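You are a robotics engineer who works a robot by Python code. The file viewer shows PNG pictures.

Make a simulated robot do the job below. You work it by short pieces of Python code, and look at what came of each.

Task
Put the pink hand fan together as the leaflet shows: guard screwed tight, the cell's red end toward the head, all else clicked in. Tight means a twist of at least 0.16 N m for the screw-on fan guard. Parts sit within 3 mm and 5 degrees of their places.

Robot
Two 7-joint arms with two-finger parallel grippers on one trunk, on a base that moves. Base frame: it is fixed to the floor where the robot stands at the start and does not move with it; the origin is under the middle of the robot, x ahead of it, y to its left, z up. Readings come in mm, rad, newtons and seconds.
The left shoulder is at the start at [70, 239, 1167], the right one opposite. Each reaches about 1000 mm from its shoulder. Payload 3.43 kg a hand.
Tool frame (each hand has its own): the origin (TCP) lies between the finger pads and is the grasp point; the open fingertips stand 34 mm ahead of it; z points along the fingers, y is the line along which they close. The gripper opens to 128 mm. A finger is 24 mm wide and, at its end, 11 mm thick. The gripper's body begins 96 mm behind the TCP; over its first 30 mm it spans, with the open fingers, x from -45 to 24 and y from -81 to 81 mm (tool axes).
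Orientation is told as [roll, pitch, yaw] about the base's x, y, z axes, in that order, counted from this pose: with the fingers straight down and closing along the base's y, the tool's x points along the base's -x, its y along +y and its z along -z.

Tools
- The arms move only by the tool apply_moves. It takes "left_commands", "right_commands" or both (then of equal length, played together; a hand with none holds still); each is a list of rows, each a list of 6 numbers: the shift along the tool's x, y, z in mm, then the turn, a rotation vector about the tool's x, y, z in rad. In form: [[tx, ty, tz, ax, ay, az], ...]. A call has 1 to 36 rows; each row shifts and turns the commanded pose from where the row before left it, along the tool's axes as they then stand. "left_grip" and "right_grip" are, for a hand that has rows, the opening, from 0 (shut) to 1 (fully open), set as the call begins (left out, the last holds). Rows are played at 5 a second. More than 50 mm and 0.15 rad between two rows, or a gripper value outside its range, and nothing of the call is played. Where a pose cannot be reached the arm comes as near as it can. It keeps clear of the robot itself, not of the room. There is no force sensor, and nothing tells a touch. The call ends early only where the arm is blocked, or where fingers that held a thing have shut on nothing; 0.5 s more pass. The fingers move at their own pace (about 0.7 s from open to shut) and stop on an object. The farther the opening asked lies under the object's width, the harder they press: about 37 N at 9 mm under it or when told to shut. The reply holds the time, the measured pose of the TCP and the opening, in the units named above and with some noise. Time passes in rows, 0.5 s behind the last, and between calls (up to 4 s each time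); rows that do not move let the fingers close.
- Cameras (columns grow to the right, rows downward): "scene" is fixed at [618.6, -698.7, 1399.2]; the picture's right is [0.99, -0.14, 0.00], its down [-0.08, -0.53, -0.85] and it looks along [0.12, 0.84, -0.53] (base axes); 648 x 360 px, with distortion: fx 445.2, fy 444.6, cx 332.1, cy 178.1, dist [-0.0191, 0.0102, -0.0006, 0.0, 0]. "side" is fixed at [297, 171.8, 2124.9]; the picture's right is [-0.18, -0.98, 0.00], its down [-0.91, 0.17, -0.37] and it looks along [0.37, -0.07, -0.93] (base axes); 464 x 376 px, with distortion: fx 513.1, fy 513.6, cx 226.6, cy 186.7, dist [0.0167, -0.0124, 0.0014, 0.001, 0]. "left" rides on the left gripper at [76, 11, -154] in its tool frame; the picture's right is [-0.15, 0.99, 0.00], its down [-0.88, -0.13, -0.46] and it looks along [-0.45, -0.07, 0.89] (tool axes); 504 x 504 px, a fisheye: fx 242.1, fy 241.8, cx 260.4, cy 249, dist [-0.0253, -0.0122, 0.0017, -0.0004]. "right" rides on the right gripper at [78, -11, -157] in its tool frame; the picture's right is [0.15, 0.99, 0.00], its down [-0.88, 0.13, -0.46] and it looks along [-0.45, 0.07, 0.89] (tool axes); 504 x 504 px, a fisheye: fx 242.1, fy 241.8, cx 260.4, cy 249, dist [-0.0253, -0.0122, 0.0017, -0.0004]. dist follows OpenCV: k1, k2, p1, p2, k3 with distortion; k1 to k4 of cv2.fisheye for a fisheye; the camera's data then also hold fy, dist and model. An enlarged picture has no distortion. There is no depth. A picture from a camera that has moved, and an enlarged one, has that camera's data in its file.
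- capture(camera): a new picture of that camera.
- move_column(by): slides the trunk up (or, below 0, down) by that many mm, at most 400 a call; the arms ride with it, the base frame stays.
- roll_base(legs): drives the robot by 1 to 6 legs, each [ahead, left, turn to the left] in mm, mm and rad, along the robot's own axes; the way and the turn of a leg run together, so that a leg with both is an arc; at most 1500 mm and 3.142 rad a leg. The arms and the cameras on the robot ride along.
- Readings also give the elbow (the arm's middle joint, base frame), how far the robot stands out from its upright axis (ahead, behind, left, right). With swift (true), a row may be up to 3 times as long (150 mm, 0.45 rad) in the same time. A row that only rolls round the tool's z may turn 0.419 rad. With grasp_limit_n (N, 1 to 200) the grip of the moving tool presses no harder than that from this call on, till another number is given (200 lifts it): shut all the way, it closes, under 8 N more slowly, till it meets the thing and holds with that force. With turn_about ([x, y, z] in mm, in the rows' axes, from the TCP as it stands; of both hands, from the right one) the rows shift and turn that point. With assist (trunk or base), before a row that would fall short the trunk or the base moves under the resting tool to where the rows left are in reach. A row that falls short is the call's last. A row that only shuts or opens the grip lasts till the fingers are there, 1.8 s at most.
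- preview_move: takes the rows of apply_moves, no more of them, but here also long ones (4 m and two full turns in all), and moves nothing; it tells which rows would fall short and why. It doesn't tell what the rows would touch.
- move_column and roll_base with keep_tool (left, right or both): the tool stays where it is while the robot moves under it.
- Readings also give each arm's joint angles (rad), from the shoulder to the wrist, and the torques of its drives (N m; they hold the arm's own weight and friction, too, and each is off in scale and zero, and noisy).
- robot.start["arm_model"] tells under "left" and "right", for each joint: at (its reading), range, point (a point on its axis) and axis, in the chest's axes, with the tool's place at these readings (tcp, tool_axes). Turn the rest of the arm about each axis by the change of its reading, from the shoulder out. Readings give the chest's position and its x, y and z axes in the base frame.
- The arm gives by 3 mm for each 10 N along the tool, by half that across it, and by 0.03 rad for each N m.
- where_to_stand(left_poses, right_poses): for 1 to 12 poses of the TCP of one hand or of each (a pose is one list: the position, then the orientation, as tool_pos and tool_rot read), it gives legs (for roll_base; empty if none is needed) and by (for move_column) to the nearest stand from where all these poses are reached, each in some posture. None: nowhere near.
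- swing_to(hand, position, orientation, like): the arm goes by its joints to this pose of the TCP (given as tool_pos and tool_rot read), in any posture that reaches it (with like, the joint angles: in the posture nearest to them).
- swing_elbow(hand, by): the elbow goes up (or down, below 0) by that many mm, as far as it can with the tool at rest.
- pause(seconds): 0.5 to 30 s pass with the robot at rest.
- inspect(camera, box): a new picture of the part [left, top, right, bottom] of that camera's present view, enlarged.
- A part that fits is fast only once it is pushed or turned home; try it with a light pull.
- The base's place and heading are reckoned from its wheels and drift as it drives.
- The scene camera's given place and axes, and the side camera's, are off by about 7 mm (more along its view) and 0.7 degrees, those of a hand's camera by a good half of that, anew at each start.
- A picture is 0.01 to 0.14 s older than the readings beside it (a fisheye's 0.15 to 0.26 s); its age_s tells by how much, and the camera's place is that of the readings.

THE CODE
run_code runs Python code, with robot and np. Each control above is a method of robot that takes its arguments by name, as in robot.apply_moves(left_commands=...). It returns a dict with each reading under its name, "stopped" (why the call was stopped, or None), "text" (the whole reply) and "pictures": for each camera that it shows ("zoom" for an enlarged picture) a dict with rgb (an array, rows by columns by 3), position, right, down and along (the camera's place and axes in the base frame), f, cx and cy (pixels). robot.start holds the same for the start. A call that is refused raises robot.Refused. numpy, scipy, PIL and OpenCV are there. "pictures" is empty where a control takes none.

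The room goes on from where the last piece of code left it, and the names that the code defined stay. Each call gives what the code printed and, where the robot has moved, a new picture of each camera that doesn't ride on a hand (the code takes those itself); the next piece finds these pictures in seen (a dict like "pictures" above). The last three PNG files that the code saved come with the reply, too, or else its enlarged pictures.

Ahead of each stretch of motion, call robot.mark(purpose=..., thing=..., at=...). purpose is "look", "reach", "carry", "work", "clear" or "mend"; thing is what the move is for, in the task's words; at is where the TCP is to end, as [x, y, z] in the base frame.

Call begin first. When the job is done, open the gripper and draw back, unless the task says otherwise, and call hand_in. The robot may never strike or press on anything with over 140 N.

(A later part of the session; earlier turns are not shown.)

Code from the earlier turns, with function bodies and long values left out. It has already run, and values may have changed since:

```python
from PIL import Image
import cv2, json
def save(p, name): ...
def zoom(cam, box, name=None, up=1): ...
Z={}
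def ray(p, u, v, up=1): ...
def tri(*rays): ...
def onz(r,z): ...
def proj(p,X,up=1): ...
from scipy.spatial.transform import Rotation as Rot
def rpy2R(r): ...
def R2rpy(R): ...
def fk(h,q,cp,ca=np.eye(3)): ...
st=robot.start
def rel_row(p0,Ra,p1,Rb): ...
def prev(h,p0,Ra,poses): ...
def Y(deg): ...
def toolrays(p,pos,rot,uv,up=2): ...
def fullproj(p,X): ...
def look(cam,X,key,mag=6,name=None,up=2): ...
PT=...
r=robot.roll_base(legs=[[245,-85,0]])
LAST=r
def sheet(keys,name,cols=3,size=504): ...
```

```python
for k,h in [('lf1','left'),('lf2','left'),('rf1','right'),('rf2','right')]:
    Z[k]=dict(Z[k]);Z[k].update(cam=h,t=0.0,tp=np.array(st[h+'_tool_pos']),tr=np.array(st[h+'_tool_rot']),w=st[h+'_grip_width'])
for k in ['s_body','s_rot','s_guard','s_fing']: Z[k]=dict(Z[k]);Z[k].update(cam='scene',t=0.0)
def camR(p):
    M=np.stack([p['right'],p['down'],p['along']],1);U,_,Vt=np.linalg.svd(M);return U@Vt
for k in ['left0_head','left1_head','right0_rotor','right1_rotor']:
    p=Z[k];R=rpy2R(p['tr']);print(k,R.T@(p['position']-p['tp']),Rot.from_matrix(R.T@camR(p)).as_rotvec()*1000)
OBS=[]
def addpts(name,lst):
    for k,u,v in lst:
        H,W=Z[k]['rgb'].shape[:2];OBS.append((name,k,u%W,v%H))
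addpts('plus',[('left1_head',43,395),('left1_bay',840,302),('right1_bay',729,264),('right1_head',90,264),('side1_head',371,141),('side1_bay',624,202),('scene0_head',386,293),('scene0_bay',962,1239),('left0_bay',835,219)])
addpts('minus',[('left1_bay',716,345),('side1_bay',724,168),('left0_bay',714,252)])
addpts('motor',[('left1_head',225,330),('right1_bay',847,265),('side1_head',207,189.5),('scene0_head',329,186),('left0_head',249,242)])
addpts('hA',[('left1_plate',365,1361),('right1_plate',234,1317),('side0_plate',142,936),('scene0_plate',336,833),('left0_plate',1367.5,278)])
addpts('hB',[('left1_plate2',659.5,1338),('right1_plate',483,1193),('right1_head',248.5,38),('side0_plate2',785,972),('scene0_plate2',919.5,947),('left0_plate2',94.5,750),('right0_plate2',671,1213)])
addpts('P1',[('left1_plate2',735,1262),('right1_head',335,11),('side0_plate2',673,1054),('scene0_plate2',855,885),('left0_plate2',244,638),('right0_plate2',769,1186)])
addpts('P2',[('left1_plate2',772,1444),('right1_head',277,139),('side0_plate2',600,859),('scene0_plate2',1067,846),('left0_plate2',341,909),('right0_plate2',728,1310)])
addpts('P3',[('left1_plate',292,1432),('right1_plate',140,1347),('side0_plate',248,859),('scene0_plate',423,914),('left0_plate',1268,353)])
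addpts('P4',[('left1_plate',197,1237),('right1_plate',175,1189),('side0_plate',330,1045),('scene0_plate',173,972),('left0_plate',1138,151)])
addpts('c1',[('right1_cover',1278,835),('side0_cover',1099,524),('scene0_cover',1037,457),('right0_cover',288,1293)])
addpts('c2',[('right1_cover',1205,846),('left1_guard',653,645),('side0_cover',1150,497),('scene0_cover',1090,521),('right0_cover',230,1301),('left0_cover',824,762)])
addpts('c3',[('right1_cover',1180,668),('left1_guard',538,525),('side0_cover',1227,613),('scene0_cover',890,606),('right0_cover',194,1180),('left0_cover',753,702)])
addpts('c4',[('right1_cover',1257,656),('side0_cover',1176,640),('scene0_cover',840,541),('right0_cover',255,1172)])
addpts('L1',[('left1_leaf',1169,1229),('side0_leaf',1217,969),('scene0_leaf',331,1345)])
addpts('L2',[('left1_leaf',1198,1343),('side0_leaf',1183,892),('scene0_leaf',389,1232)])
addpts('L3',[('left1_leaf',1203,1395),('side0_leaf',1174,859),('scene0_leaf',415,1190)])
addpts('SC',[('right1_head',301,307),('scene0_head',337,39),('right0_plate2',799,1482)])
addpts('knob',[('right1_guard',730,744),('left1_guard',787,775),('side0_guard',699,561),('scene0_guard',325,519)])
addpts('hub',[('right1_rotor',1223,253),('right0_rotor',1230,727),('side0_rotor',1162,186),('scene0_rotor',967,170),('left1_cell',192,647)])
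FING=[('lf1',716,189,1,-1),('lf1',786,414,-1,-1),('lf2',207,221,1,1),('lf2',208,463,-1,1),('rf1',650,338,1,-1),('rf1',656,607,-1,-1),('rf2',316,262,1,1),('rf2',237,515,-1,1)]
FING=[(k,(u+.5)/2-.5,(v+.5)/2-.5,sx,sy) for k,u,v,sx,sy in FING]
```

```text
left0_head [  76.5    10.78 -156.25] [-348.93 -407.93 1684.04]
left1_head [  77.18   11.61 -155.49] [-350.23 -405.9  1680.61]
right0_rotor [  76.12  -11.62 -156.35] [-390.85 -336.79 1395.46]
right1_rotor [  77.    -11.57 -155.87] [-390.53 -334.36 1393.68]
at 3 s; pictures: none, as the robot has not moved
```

```python
np.set_printoptions(precision=4,suppress=True,linewidth=160)
for k in ['left0_head','left1_head','right0_rotor','right1_rotor']:
    p=Z[k];print(k,p['position'],p['right'],p['down'],p['along'],p['tp'],p['tr'])
np.set_printoptions(precision=2,suppress=True,linewidth=160)
def rv(v): return cv2.Rodrigues(np.asarray(v,float))[0]
def lg(R): return Rot.from_matrix(R).as_rotvec()
NOM={}
for h,ks in [('left',['left0_head','left1_head']),('right',['right0_rotor','right1_rotor'])]:
    NOM[h]=(np.mean([rpy2R(Z[k]['tr']).T@(Z[k]['position']-Z[k]['tp']) for k in ks],0), Rot.from_matrix([rpy2R(Z[k]['tr']).T@camR(Z[k]) for k in ks]).mean().as_matrix())
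P={'scene':np.zeros(6),'side':np.zeros(6),'left':np.zeros(6),'right':np.zeros(6),'nleft':np.zeros(6),'nright':np.zeros(6),'drift':np.zeros(3),'fing':np.array([11.6,0.0])}
def skey(p): return 'S_%s_%.1f'%(p['cam'],p['t'])
def prep(p):
    if 'Rc' not in p:
        p['Rc']=camR(p)
        if 'tr' in p: p['Rt']=rpy2R(p['tr'])
def toolpose(p,P):
    prep(p);s=P.get(skey(p),np.zeros(6));return p['tp']+s[:3],rv(s[3:]/1000)@p['Rt']
def mount(h,P,pre=''):
    e=P[pre+h];return NOM[h][0]+e[:3],rv(e[3:]/1000)@NOM[h][1]
def campose(p,P):
    prep(p);c=p['cam']
    if c in('scene','side'):
        e=P[c];return p['position']+e[:3],rv(e[3:]/1000)@p['Rc']
    t,R=toolpose(p,P);m,Rm=mount(c,P);o=t+R@m;Rc=R@Rm
    if p['t']<1:
        d=P['drift'];Rd=rv([0,0,d[2]/1000]);o=Rd@o+np.array([d[0],d[1],0]);Rc=Rd@Rc
    return o,Rc
def pj(p,o,Rc,X):
    Xc=(np.atleast_2d(X)-o)@Rc;return Xc[:,:2]/Xc[:,2:]*p['f']+np.array([p['cx'],p['cy']])
def bp(p,o,Rc,uv):
    uv=np.atleast_2d(uv);return np.c_[(uv-np.array([p['cx'],p['cy']]))/p['f'],np.ones(len(uv))]@Rc.T
def cproj(k,X,up=1):
    p=Z[k];return (pj(p,*campose(p,P),X)+.5)*up-.5
def cray(k,u,v,up=1):
    p=Z[k];o,Rc=campose(p,P);d=bp(p,o,Rc,[(u+.5)/up-.5,(v+.5)/up-.5])[0];return o,d/np.linalg.norm(d)
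for n in set(o[0] for o in OBS): P['X'+n]=tri(*[cray(k,u,v) for m,k,u,v in OBS if m==n])[0]
EDG=[]  # (key, curvefun, ts, uv, normals, sigma)
EXTRA=[]
def stations():
    S={}
    for k in [o[1] for o in OBS]+[e[0] for e in EDG]:
        if Z[k]['cam'] in('left','right'): S[skey(Z[k])]=Z[k]
    return S
def resid(P,S,parts=False):
    cache={}
    def cp(k):
        p=Z[k];kk=skey(p)
        if kk not in cache: cache[kk]=campose(p,P)
        return cache[kk]
    ro=[(pj(Z[k],*cp(k),P['X'+n])[0]-[u,v])/1.2 for n,k,u,v in OBS]
    rf=[(pj(Z[k],*mount(Z[k]['cam'],P),[sx*P['fing'][0],sy*(Z[k]['w']/2+P['fing'][1]),34])[0]-[u,v])/1.2 for k,u,v,sx,sy in FING]
    re=[((pj(Z[k],*cp(k),fn(P,ts))-uv)*nn).sum(1)/sg for k,fn,ts,uv,nn,sg in EDG]
    rp=[P[c]/np.array([7,7,7,12,12,12]) for c in('scene','side')]+[P[c]/np.array([4,4,4,7,7,7]) for c in('left','right')]+[P['n'+c]/3 for c in('left','right')]+[P['drift']/np.array([5,5,6]),(P['fing']-[11.6,0])/np.array([1,0.3])]
    rs=[]
    for s,p in S.items():
        t,R=toolpose(p,P);m,Rm=mount(p['cam'],P,'n')
        rs+= [P[s]/SIG_T, np.r_[t+R@m-p['position'],1000*cv2.Rodrigues(R@Rm@p['Rc'].T)[0].ravel()]/SIG_C]
    rx=[np.atleast_1d(f(P)) for f in EXTRA]
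    if parts: return ro,rf,re,rs
    return np.concatenate(ro+rf+re+rp+rs+rx)
SIG_T=np.array([.5,.5,.5,2,2,2]);SIG_C=np.array([.5,.5,.5,2,2,2])
def solve(free=None,verbose=True):
    global COV,IDX
    S=stations()
    for s in S: P.setdefault(s,np.zeros(6))
    keys=list(P) if free is None else list(free);IDX={};n=0
    for k in keys: IDX[k]=slice(n,n+len(P[k]));n+=len(P[k])
    def un(x):
        Q=dict(P);Q.update({k:x[IDX[k]] for k in keys});return Q
    x0=np.concatenate([P[k] for k in keys]).astype(float)
    f=lambda x:np.r_[resid(un(x),S),(x-x0)*1e-3]
    x=x0.copy()
    for it in range(4):
        r0=f(x);J=np.stack([(f(x+1e-3*np.eye(n)[i])-r0)/1e-3 for i in range(n)],1)
        for j in range(4):
            r0=f(x);w=1/np.sqrt(np.maximum(1,np.abs(r0)/2))
            dx=np.linalg.lstsq(J*w[:,None],-r0*w,rcond=None)[0];x+=dx
            if j==0: big=np.abs(dx).max()
        if big<1.0: break
    P.update(un(x));COV=np.linalg.inv(J.T@J)
    if verbose:
        ro,rf,re,rs=resid(P,S,True);print('rms pts',np.sqrt(np.mean(np.square(ro))),'fing',np.sqrt(np.mean(np.square(rf))))
        for o,r_ in zip(OBS,ro):
            if np.abs(r_).max()>2: print('  out',o,r_)
def show(keys):
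    for k in keys: print(k,P[k],'+-',np.sqrt(np.diag(COV)[IDX[k]]) if k in IDX else '')
import time;t0=time.time();solve();print(time.time()-t0);show(sorted(P))
```

```text
left0_head [ 523.   281.8 1219.4] [ 0.1479  0.989  -0.0018] [ 0.881  -0.1309  0.4547] [ 0.4495 -0.0688 -0.8906] [ 599.2  271.1 1063. ] [0.    0.002 0.001]
left1_head [ 774.1  198.  1219.6] [ 0.1411  0.99   -0.0009] [ 0.8828 -0.1254  0.4526] [ 0.448  -0.0647 -0.8917] [ 850.7  186.7 1063.8] [0.    0.004 0.004]
right0_rotor [ 414.1 -190.9 1286.2] [-0.1472  0.9891  0.0007] [0.881  0.1308 0.4548] [ 0.4497  0.0675 -0.8906] [ 489.9 -179.2 1129.7] [0.    0.002 0.001]
right1_rotor [ 666.6 -276.  1285.4] [-0.1514  0.9885  0.0018] [0.8816 0.1342 0.4525] [ 0.447   0.0701 -0.8918] [ 743.1 -264.2 1129.3] [0.    0.003 0.003]
rms pts 0.49284003152649386 fing 0.45944444741706736
0.5060768127441406
S_left_0.0 [ 0.07 -0.17  0.22  0.34  0.53 -0.27] +- [0.41 0.42 0.42 1.43 1.51 1.41]
S_left_2.6 [-0.29  0.27 -0.18 -0.27 -0.48 -0.05] +- [0.41 0.42 0.41 1.43 1.51 1.35]
S_right_0.0 [ 0.28 -0.05  0.08  0.    0.17 -1.46] +- [0.41 0.41 0.41 1.4  1.46 1.34]
S_right_2.6 [-0.08 -0.08 -0.04 -0.4  -0.2   0.02] +- [0.4  0.41 0.41 1.36 1.47 1.33]
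XL1 [968.48  75.57 806.42] +- [1.   0.8  1.69]
XL2 [990.16  87.5  847.22] +- [0.99 0.75 1.63]
XL3 [999.1   89.8  863.58] +- [0.99 0.74 1.61]
XP1 [554.25 267.09 798.45] +- [1.   0.9  1.64]
XP2 [643.71 286.53 798.21] +- [0.97 0.9  1.65]
XP3 [695.8   48.48 797.52] +- [0.85 0.73 1.45]
XP4 [606.19  28.79 797.79] +- [0.88 0.76 1.45]
XSC [779.15 415.92 797.8 ] +- [1.29 2.75 2.48]
Xc1 [ 817.44 -180.26  810.04] +- [0.87 0.69 1.69]
Xc2 [ 825.72 -205.93  810.38] +- [0.87 0.68 1.69]
Xc3 [ 763.03 -226.85  810.79] +- [0.86 0.67 1.69]
Xc4 [ 755.19 -201.04  808.83] +- [0.86 0.68 1.68]
XhA [669.05 100.59 798.26] +- [0.87 0.76 1.45]
XhB [580.53 214.53 798.72] +- [0.95 0.84 1.55]
Xhub [813.8  -42.42 814.65] +- [0.81 0.68 1.49]
Xknob [ 901.31 -162.7   821.84] +- [0.9  0.72 1.68]
Xminus [774.9  143.83 799.9 ] +- [0.89 0.77 1.78]
Xmotor [754.63 266.4  806.65] +- [0.93 0.86 1.59]
Xplus [767.28 191.16 799.5 ] +- [0.86 0.77 1.51]
drift [ 2.96 -0.46  0.98] +- [0.88 1.33 1.63]
fing [11.57  0.12] +- [0.09 0.28]
left [ 7.28  3.14 -4.83 -0.7   0.43 -2.42] +- [0.67 0.65 0.93 2.68 2.71 1.56]
nleft [-0.1  -0.06  0.03  0.03 -0.02 -0.13] +- [0.52 0.54 0.5  1.64 1.65 1.59]
nright [ 0.09 -0.02  0.02 -0.16  0.01 -0.59] +- [0.52 0.54 0.5  1.64 1.65 1.58]
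right [-4.44  5.44  6.1   4.8  -0.05  6.48] +- [0.58 0.5  0.87 2.17 2.59 1.37]
scene [  6.84   1.82 -13.32   4.43   4.84   2.48] +- [2.02 1.77 2.53 2.75 3.22 1.71]
side [-2.66  2.85 -3.79 -9.15  0.34  1.68] +- [4.81 4.75 2.93 3.38 3.66 1.78]
at 3 s; pictures: none, as the robot has not moved
```

```python
from scipy.ndimage import map_coordinates, gaussian_filter1d
def circ(name,ri,zi=2):
    return lambda P,ts: np.c_[P[name][0]+P[name][ri]*np.cos(ts),P[name][1]+P[name][ri]*np.sin(ts),np.full(len(ts),P[name][zi])]
def snap(k,fn,ts,rng=3,sign=0,chan=None,thr=4):
    p=Z[k];uv=cproj(k,fn(P,ts));tg=cproj(k,fn(P,ts+1e-3))-uv;tg/=np.linalg.norm(tg,axis=1)[:,None]
    nn=np.c_[-tg[:,1],tg[:,0]]   # outward for ccw curves seen from above
    im=p['rgb'].astype(float);H,W=im.shape[:2]
    s=np.arange(-rng-2,rng+2.01,.25);xy=uv[:,None]+s[None,:,None]*nn[:,None]
    chs=[im[...,c] for c in range(3)] if chan is None else [im@np.array(chan,float)]
    g=np.stack([gaussian_filter1d(np.mean([map_coordinates(c,[xy[...,1]+o*tg[:,1:2],xy[...,0]+o*tg[:,0:1]],order=1) for o in(-1,0,1)],0),2.5,order=1,axis=1)*4 for c in chs])
    g=np.sqrt((g**2).sum(0)) if sign==0 else sign*g.sum(0)
    g[:,np.abs(s)>rng]=-1;i=g.argmax(1);a=np.arange(len(ts));m=g[a,i]
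    ok=(m>thr)&(np.abs(s[i])<rng-.1)&(uv[:,0]>6)&(uv[:,1]>6)&(uv[:,0]<W-7)&(uv[:,1]<H-7)
    return ts[ok],(uv+s[i][:,None]*nn)[ok],nn[ok]
def addedge(k,fn,ts,sg=1.5,**kw):
    t,uv,nn=snap(k,fn,np.asarray(ts,float),**kw)
    if len(t): EDG.append((k,fn,t,uv,nn,sg))
    return len(t)
def overlay(k,curves=(),name='a.png',up=2,pts=(),crop=None,edges=True):
    im=cv2.resize(Z[k]['rgb'].astype(np.uint8),None,fx=up,fy=up,interpolation=cv2.INTER_CUBIC)
    for c in curves:
        cv2.polylines(im,[np.round(cproj(k,c,up)*16).astype(np.int32)],False,(0,255,0),1,cv2.LINE_AA,4)
    for X in pts:
        u,v=cproj(k,X,up)[0];cv2.drawMarker(im,(int(round(u)),int(round(v))),(0,255,255),cv2.MARKER_CROSS,9,1)
    if edges:
      for e in EDG:
        if e[0]==k:
            for u,v in (e[3]+.5)*up-.5: cv2.circle(im,(int(round(u)),int(round(v))),1,(255,255,0),-1)
    if crop: im=im[crop[1]:crop[3],crop[0]:crop[2]]
    if name: Image.fromarray(im).save(name)
    return im
TT=np.linspace(0,2*np.pi,49)
def C3(c,r,z): return np.c_[c[0]+r*np.cos(TT),c[1]+r*np.sin(TT),np.full(len(TT),z)]
print('rim centre',tri(cray('left1_head',231,320),cray('scene0_head',328.5,155),cray('left0_head',251,262),cray('side1_head',203,177)))
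print('shaft tip',tri(cray('scene0_head',329,163),cray('left0_head',250,259),cray('right1_bay',862-504,271)))
print(np.linalg.norm(onz(cray('left0_head',112,262),826)-onz(cray('left0_head',391,262),826))/2)
print(np.linalg.norm(onz(cray('right1_guard',597-504,738-504),812)-onz(cray('right1_guard',860-504,724-504),812))/2)
print('guard ring centre',tri(cray('right1_guard',728.5-504,732-504),cray('scene0_guard',323,545-359)))
for k,n,c in [('scene0_rotor','a.png',(200,100,450,300)),('right0_rotor','b.png',(120,130,320,280)),('left1_cell','c.png',(90,30,320,250))]:
    overlay(k,name=n,up=5,crop=[5*x for x in c])
```

```text
rim centre (array([753.83, 266.45, 822.3 ]), [1.6, 0.8, 0.4, 1.4])
shaft tip (array([754.72, 266.13, 818.02]), [0.0, 0.1, 0.1])
45.61465261895594
50.16002670606815
guard ring centre (array([ 902.48, -161.48,  809.65]), [0.4, 0.4])
at 3 s; pictures: a.png, b.png, c.png
```

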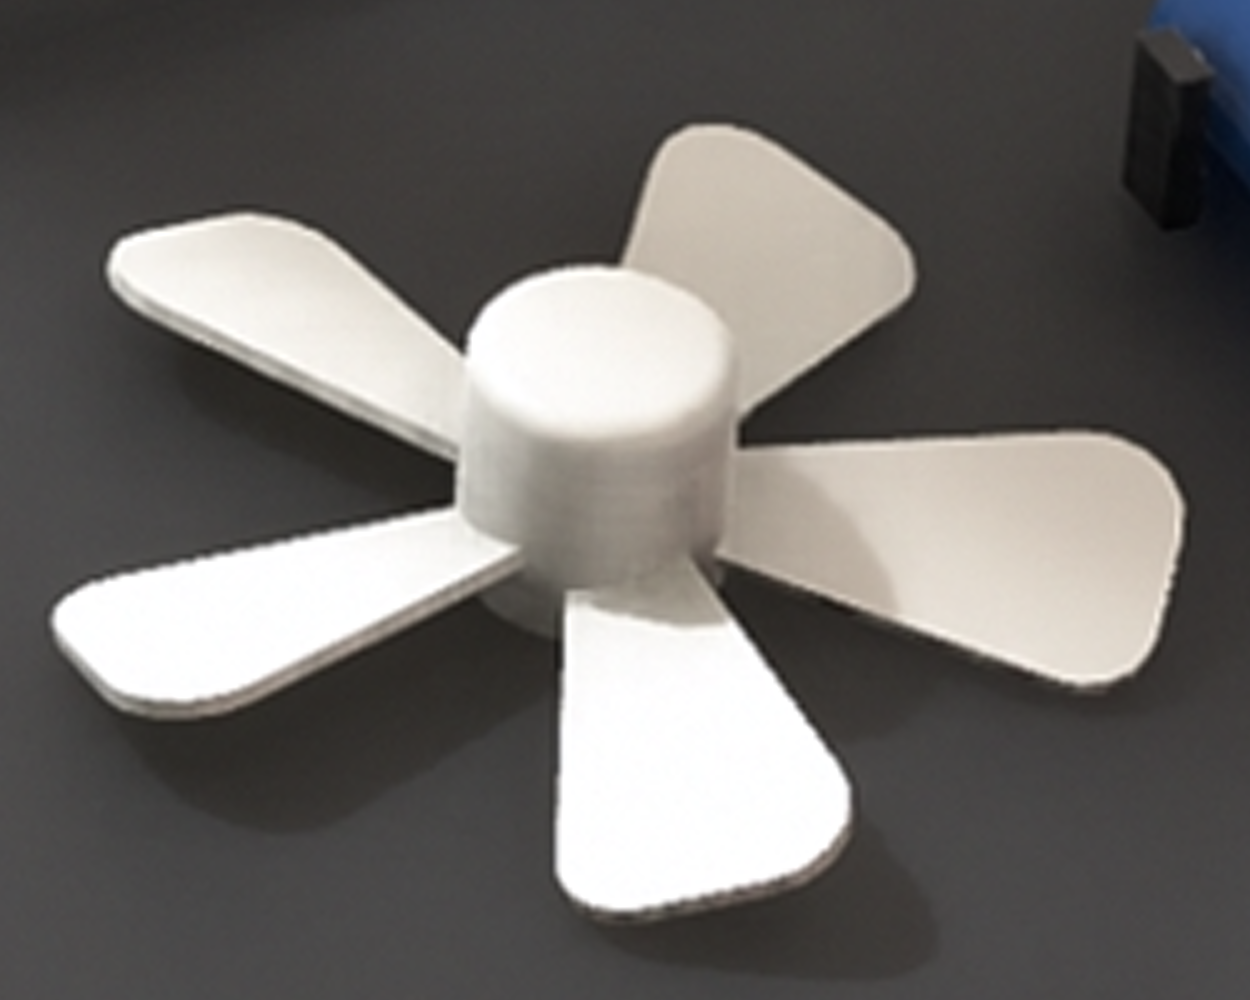

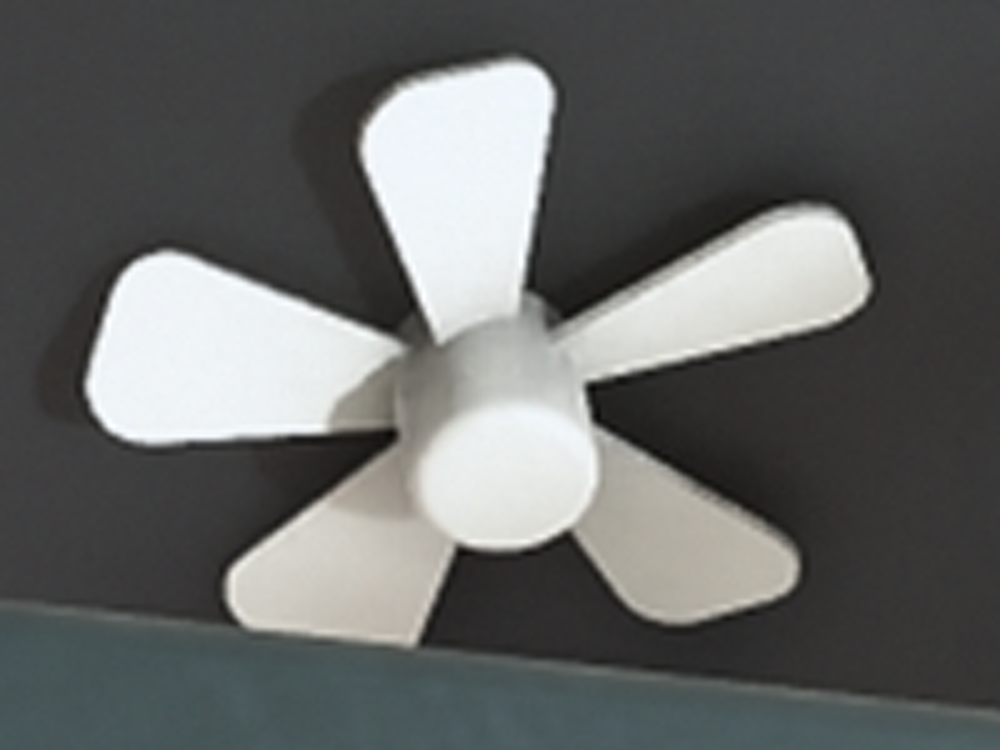

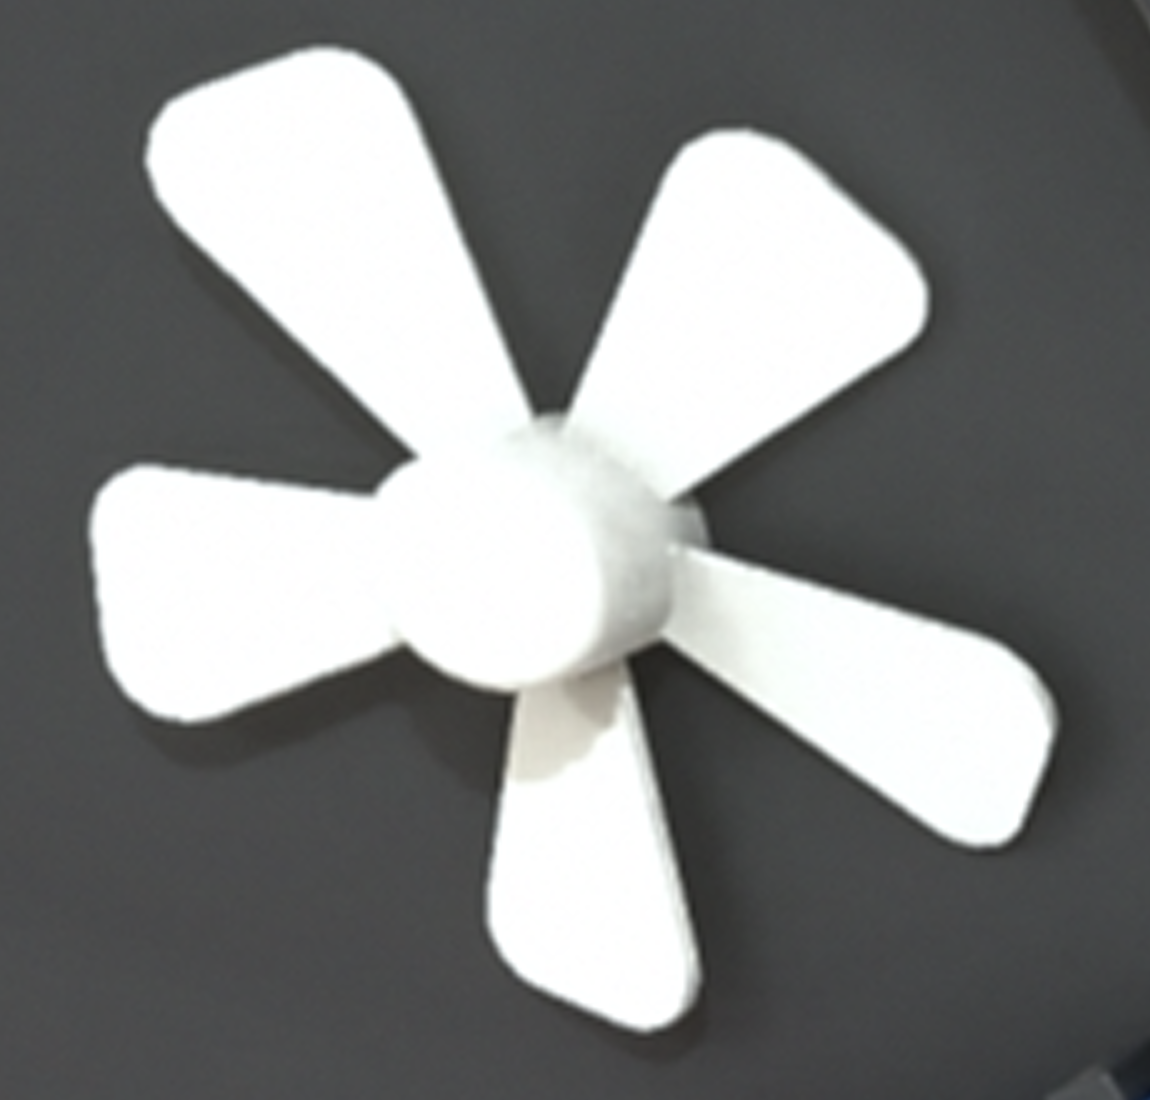

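```python
hub=P['Xhub']
tips=[onz(cray('side0_rotor',u-928,v),804) for u,v in [(1169,120),(1241,185),(1195,266),(1103,247),(1087,163)]]
for t in tips: d=t-hub; print(t,np.hypot(*d[:2]),np.degrees(np.arctan2(d[1],d[0])))
for uv in [(200+810/5,100+170/5),(200+1175/5,100+570/5),(200+725/5,100+890/5),(200+90/5,100+670/5),(200+185/5,100+222/5)]:
    print(onz(cray('scene0_rotor',*uv),804))
P['head']=np.array([754.7,266.3,824,45.7,43.0]);P['guard']=np.array([901.5,-162.3,812,50.1,43.5])
hd=P['head'];g=P['guard']
a=overlay('scene0_head',[C3(hd,hd[3],hd[2]),C3(hd,hd[4],hd[2]),C3(hd,hd[3],796)],'a.png',4,crop=(800,350,1850,1150))
overlay('scene0_guard',[C3(g,g[3],g[2]),C3(g,g[4],g[2]),C3(g,g[3],798),C3(g,15.5,822),C3(g,15.5,812)],'b.png',3,crop=(400,150,1550,1077))
overlay('scene0_rotor',[C3(hub,9,814.6),C3(hub,9,804),C3(hub,8.5,798)],'c.png',5,crop=(1000,500,2250,1500))
```

```text
[850.41 -55.33 804.  ] 38.820143400633015 -19.426781363375046
[812.47 -81.37 804.  ] 38.97103761453844 -91.95836310372331
[776.81 -51.99 804.  ] 38.20743395130139 -165.49984798860825
[793.26 -12.37 804.  ] 36.40301840906562 124.35737468639505
[835.62 -13.37 804.  ] 36.33044453638041 53.09740221303024
[836.44 -13.23 804.  ]
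[849.96 -56.78 804.  ]
[813.26 -82.28 804.  ]
[777.42 -55.81 804.  ]
[793.01 -12.3  804.  ]
at 3 s; pictures: a.png, b.png, c.png
```

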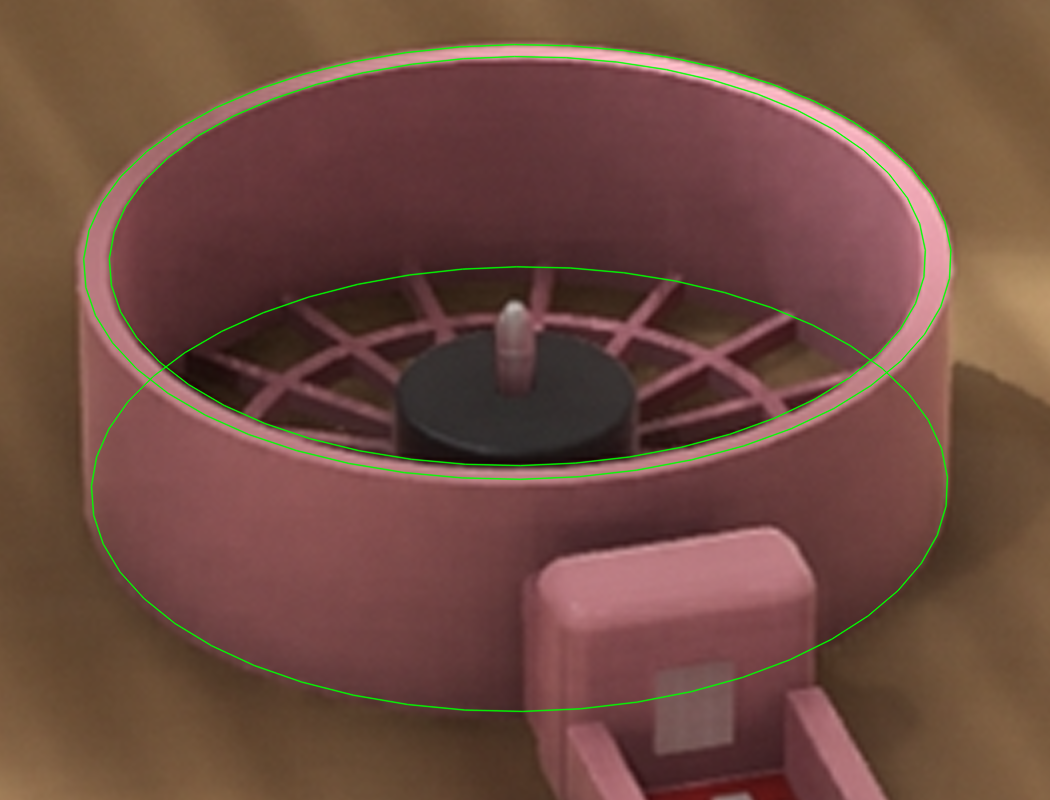

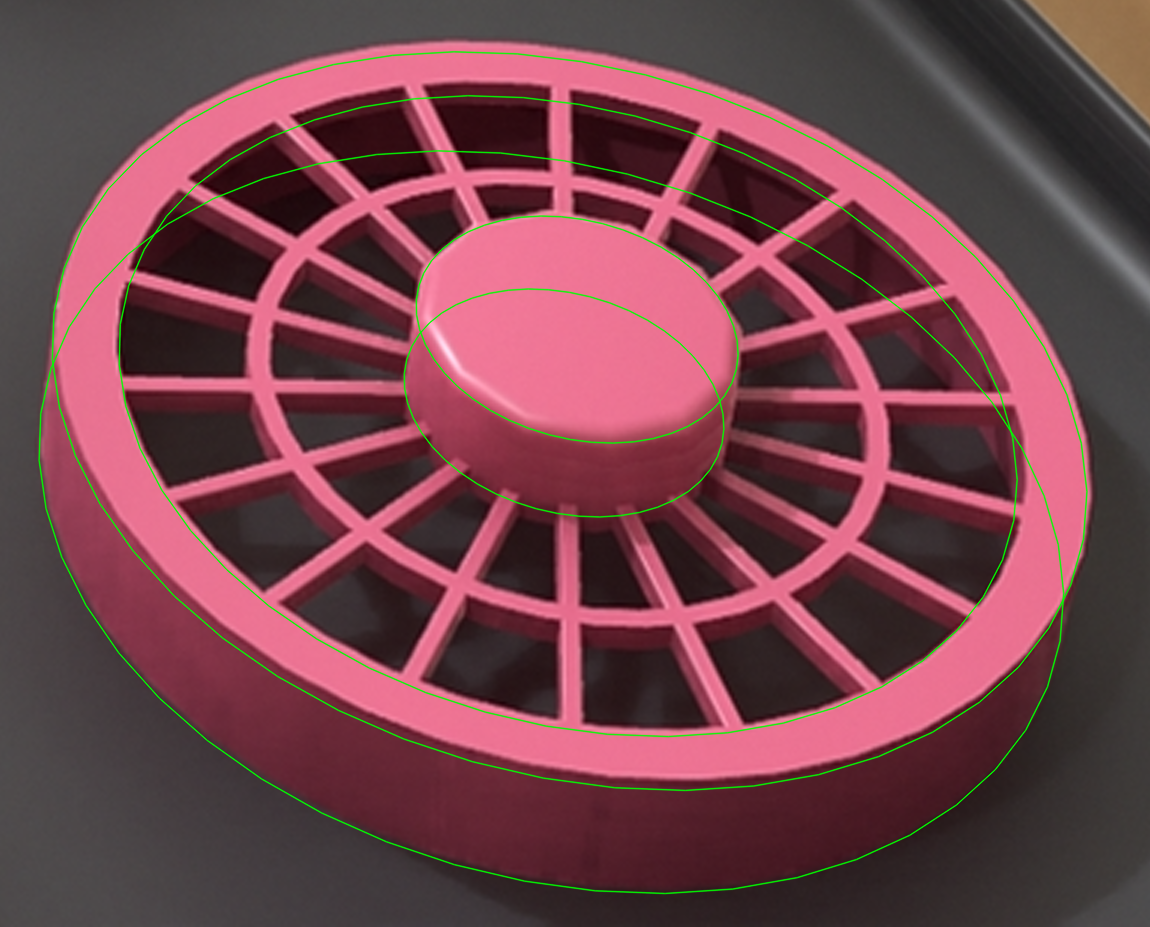

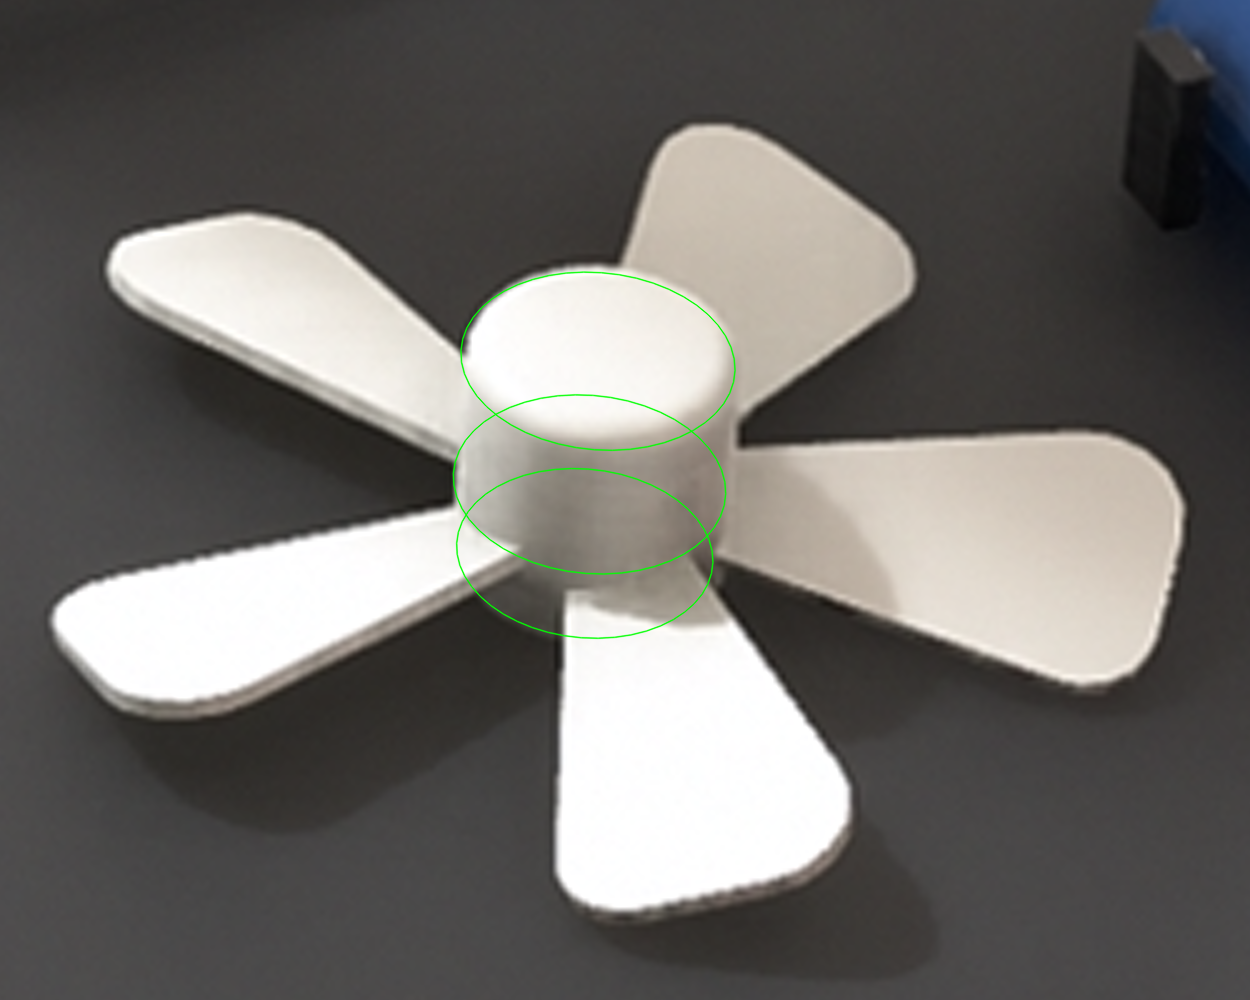

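```python
P['guard'][2]=813.3;P['head'][3]=46
P['rotor']=np.array([813.9,-43.0,803,-19.5]);P['blade']=np.array([4.6,10.3,38.0,20.0,0.0])
def bladepts(b,ts):
    # ts: blade index*10 + segment(0,1,2) + fraction
    i=(ts//10).astype(int);sg=np.floor(ts%10).astype(int);f=ts%1
    w0,w1,R,ph,off=b
    s=np.where(sg==0,12+f*19,np.where(sg==1,R,31-f*19))
    w=w0+(w1-w0)*(s-10)/22
    t=np.where(sg==0,-w,np.where(sg==1,(f-.5)*9,w))
    ph=np.radians(ph);a=i*2*np.pi/5
    y=t*np.cos(ph);z=t*np.sin(ph)
    return np.c_[s*np.cos(a)-y*np.sin(a),s*np.sin(a)+y*np.cos(a),z]
def rotorfn(name):
    return lambda P,ts: bladepts(P['blade'],ts)@rv([0,0,np.radians(P[name][3])]).T+P[name][:3]
BT=np.array([i*10+s+f for i in range(5) for s in range(3) for f in np.linspace(.05,.95,4)])
def bcurves(fn): return [fn(P,np.array([i*10+s+f for s in range(3) for f in (0,.999)])) for i in range(5)]
CT=np.linspace(0,2*np.pi,36,endpoint=False)
def edgeres():
    ro,rf,re,rs=resid(P,stations(),True)
    for e,r_ in zip(EDG,re): print(e[0],len(r_),'med %.2f rms %.2f'%(np.median(np.abs(r_))*e[5],np.sqrt(np.mean(r_**2))*e[5]),end=' | ')
    print()
ims=[overlay(k,bcurves(rotorfn('rotor')),None,3,crop=[3*x for x in c]) for k,c in [('scene0_rotor',(200,80,450,300)),('left1_cell',(80,30,330,250))]]
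Image.fromarray(np.hstack(ims)).save('a.png')
```

```text
at 3 s; pictures: a.png
```

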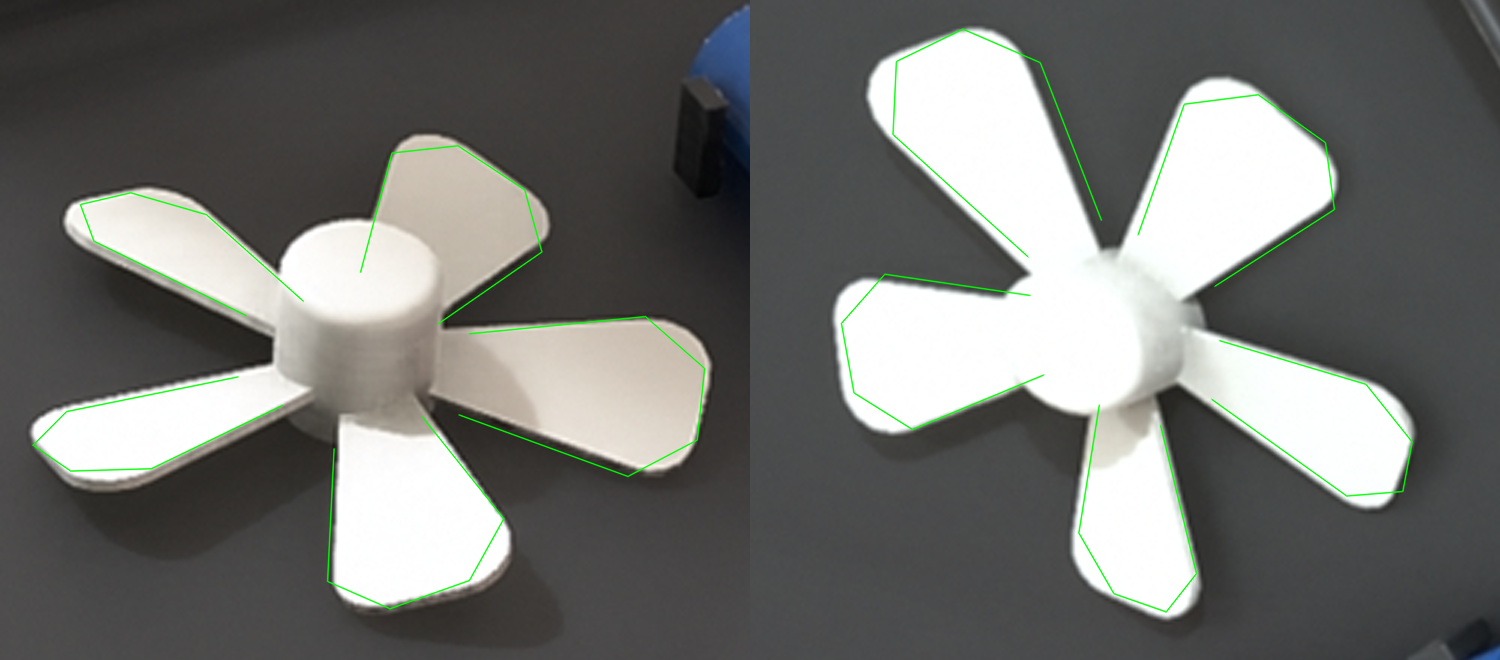

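```python
def bladepts(b,ts):
    up=np.where(ts>=100,1,-1);ts=ts%100
    i=(ts//10).astype(int);sg=np.floor(ts%10).astype(int);f=ts%1
    w0,w1,R,ph,th=b
    s=np.where(sg==0,16+f*15,np.where(sg==1,R,31-f*15))
    w=w0+(w1-w0)*(s-10)/22
    t=np.where(sg==0,-w,np.where(sg==1,(f-.5)*9,w))
    ph=np.radians(ph);a=i*2*np.pi/5;n=up*th/2
    y=t*np.cos(ph)-n*np.sin(ph);z=t*np.sin(ph)+n*np.cos(ph)
    return np.c_[s*np.cos(a)-y*np.sin(a),s*np.sin(a)+y*np.cos(a),z]
P['blade'][4]=1.2
def silts(k,fn,ts):
    a=cproj(k,fn(P,ts));b=cproj(k,fn(P,ts+100));tg=cproj(k,fn(P,ts+1e-3))-a;nn=np.c_[-tg[:,1],tg[:,0]]
    return np.where(((b-a)*nn).sum(1)>0,ts+100,ts)
def add_rotor(k,name='rotor',rng=4,thr=60):
    fn=rotorfn(name);return addedge(k,fn,silts(k,fn,BT),rng=rng,sign=-1,thr=thr)
def add_head(k,name='head',rng=2.5):
    return addedge(k,circ(name,3),CT,rng=rng,sign=-1,thr=15),addedge(k,circ(name,4),CT,rng=rng,sign=1,thr=15)
for it in range(2):
    EDG.clear()
    for k in ['scene0_rotor','side0_rotor','left1_cell','right1_rotor']: add_rotor(k)
    for k in ['scene0_head','side1_head','left0_head','left1_head','right1_bay']: add_head(k)
    for k in ['scene0_guard','side0_guard','left1_guard','right1_guard']: add_head(k,'guard')
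    solve()
edgeres();show(['head','guard','rotor','blade','Xhub','Xknob','Xmotor','left','right'])
```

```text
rms pts 0.570179129227827 fing 0.4651800747632256
  out ('c1', 'side0_cover', 171, 144) [ 0.35 -2.05]
  out ('hub', 'side0_rotor', 234, 186) [-2.29  0.38]
rms pts 0.5711900662986344 fing 0.4617138978017134
  out ('c1', 'side0_cover', 171, 144) [ 0.37 -2.02]
  out ('hub', 'side0_rotor', 234, 186) [-2.3   0.41]
scene0_rotor 59 med 0.54 rms 0.85 | side0_rotor 60 med 0.27 rms 0.50 | left1_cell 60 med 0.48 rms 0.64 | right1_rotor 52 med 0.31 rms 0.51 | scene0_head 36 med 0.21 rms 0.20 | scene0_head 36 med 0.21 rms 0.38 | side1_head 35 med 0.23 rms 0.23 | side1_head 36 med 0.03 rms 0.29 | left0_head 36 med 0.03 rms 0.18 | left0_head 36 med 0.22 rms 0.24 | left1_head 35 med 0.17 rms 0.27 | left1_head 35 med 0.07 rms 0.40 | right1_bay 35 med 0.24 rms 0.22 | right1_bay 36 med 0.25 rms 0.19 | scene0_guard 36 med 0.20 rms 0.28 | scene0_guard 18 med 0.14 rms 0.17 | side0_guard 36 med 0.17 rms 0.19 | side0_guard 19 med 0.15 rms 0.21 | left1_guard 36 med 0.14 rms 0.15 | left1_guard 25 med 0.19 rms 0.28 | right1_guard 36 med 0.20 rms 0.24 | right1_guard 18 med 0.32 rms 0.28 | 
head [754.73 266.11 824.07  46.05  42.88] +- [0.7  0.62 1.19 0.09 0.09]
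guard [ 901.56 -162.3   814.72   50.04   43.86] +- [0.71 0.49 1.22 0.09 0.1 ]
rotor [813.91 -43.23 804.46 -18.59] +- [0.64 0.45 1.17 0.14]
blade [ 4.69  9.84 38.2  15.14  0.41] +- [0.17 0.12 0.11 0.93 0.31]
Xhub [813.85 -42.24 815.32] +- [0.68 0.5  1.21]
Xknob [ 901.23 -162.41  822.62] +- [0.75 0.55 1.27]
Xmotor [754.74 266.26 807.21] +- [0.75 0.69 1.3 ]
left [ 7.35  3.21 -4.94 -0.37  0.29 -2.5 ] +- [0.56 0.45 0.9  1.84 1.97 1.37]
right [-4.34  5.23  6.18  3.87 -0.64  6.19] +- [0.51 0.4  0.86 1.69 2.06 1.28]
at 3 s; pictures: none, as the robot has not moved
```

```python
from scipy.interpolate import PchipInterpolator
CMD={h:toolpose(Z[h+'1_head'],P) for h in('left','right')}
def ease(n):
    t=np.arange(1,n+1)/n
    if n<=2: return t
    v=np.minimum(1,np.minimum(np.arange(n)+.5,n-np.arange(n)-.5)/min(3,n/2));return np.cumsum(v)/v.sum()
def curve(p0,wps,r=40):
    # polyline with rounded corners
    pts=[np.array(p0,float)]+[np.array(w,float) for w in wps];out=[pts[0]]
    for a,b,c in zip(pts,pts[1:],pts[2:]):
        la,lc=np.linalg.norm(a-b),np.linalg.norm(c-b)
        A=b+(a-b)*min(r/la,.5);C=b+(c-b)*min(r/lc,.5)
        for t in np.linspace(0,1,12): out.append((1-t)**2*A+2*t*(1-t)*b+t*t*C)
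    out.append(pts[-1]);out=np.array(out);s=np.r_[0,np.cumsum(np.linalg.norm(np.diff(out,axis=0),axis=1)+1e-9)]
    return (lambda u:np.array([np.interp(u*s[-1],s,out[:,i]) for i in range(3)])),s[-1]
def plan(h,wps,R1=None,step=35,n=None,spin=None,rwin=(0,1),r=40,astep=0.135):
    p0,Ra=CMD[h];f,L=curve(p0,wps,r);R1=Ra if R1 is None else R1
    if spin is None: w=lg(R1@Ra.T);Rf=lambda u:rv(w*u)@Ra;ang=np.linalg.norm(w)
    else:
        sp=np.radians(spin);w=lg(R1@(rv([0,0,sp])@Ra).T);Rf=lambda u:rv(w*u)@rv([0,0,sp*u])@Ra;ang=np.linalg.norm(w+[0,0,sp])
    if n is None:
        n=1
        while np.diff(np.r_[0,ease(n)]).max()*max(L/step,ang/(rwin[1]-rwin[0])/astep)>1: n+=1
    return [(f(u),Rf(np.clip((u-rwin[0])/(rwin[1]-rwin[0]),0,1))) for u in ease(n)]
def torows(h,poses):
    rows=[];p,R=CMD[h]
    for p1,R1 in poses: rows.append([round(float(x),5) for x in rel_row(p,R,p1,R1)]);p,R=p1,R1
    return rows
LOG=[]
def go(left=None,right=None,lg_=None,rg_=None,dry=False,**kw):
    global LAST
    pl={h:list(p) for h,p in(('left',left),('right',right)) if p};n=max(map(len,pl.values()))
    for h in pl: pl[h]+=[pl[h][-1]]*(n-len(pl[h]));kw[h+'_commands']=torows(h,pl[h])
    if dry: t=robot.preview_move(**kw)['text'];print(n,'rows:',t);return t
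    if lg_ is not None: kw['left_grip']=lg_/128
    if rg_ is not None: kw['right_grip']=rg_/128
    r=robot.apply_moves(**kw);LAST=r
    for h in pl: CMD[h]=pl[h][-1]
    LOG.append(({k:v for k,v in r.items() if k!='pictures'},dict(CMD)))
    print('t',r['t'],'rows',n,'stopped',r['stopped'])
    if r['stopped']: print(r['text'])
    for h in pl:
        print(' ',h,'pos',r[h+'_tool_pos'],'rot',r[h+'_tool_rot'],'w',r[h+'_grip_width'],'err',np.array(r[h+'_tool_pos'])-CMD[h][0],1000*lg(rpy2R(r[h+'_tool_rot'])@CMD[h][1].T))
        print('   q',r[h+'_joint angles'],'tau',r[h+'_joint torques'],'elbow',r[h+'_elbow'],'chest',r['chest position'])
    return r
def hold(h,n=1): return [CMD[h]]*n
tgt=[813.9,-43.2,880]
pl=plan('left',[[816,-30,950],tgt],Y(0),r=80)
if 'every row' in go(left=pl,dry=True):
    robot.mark(purpose='reach',thing='fan rotor',at=[813.9,-43.2,843])
    r=go(left=pl,lg_=42);print(r['pictures'].keys())
    for k in ['rotor','cell','guard','cover','head','bay','plate','leaf']: look('left',PT[k],'left2_'+k,mag=4 if k in('rotor','guard') else 6)
    sheet(['left2_'+k for k in ['rotor','cell','guard','cover','head','bay','plate','leaf']],'a.png')
```

```text
12 rows: every row is in reach
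t 6.0 rows 12 stopped None
  left pos [813.4, -42.9, 880.7] rot [0.004, 0.0, -0.003] w 42.5 err [-0.5  0.3  0.7] [ 4.   -0.01 -3.  ]
   q [1.464, 0.384, -1.552, 1.813, -1.677, 1.576, -1.721] tau [22.92, 1.81, 7.71, 1.66, 0.21, -0.21, -0.05] elbow [723.6, 285.9, 1124.3] chest [256.0, -88.0, 1164.8]
dict_keys([])
at 6 s; pictures: scene, side, a.png
```

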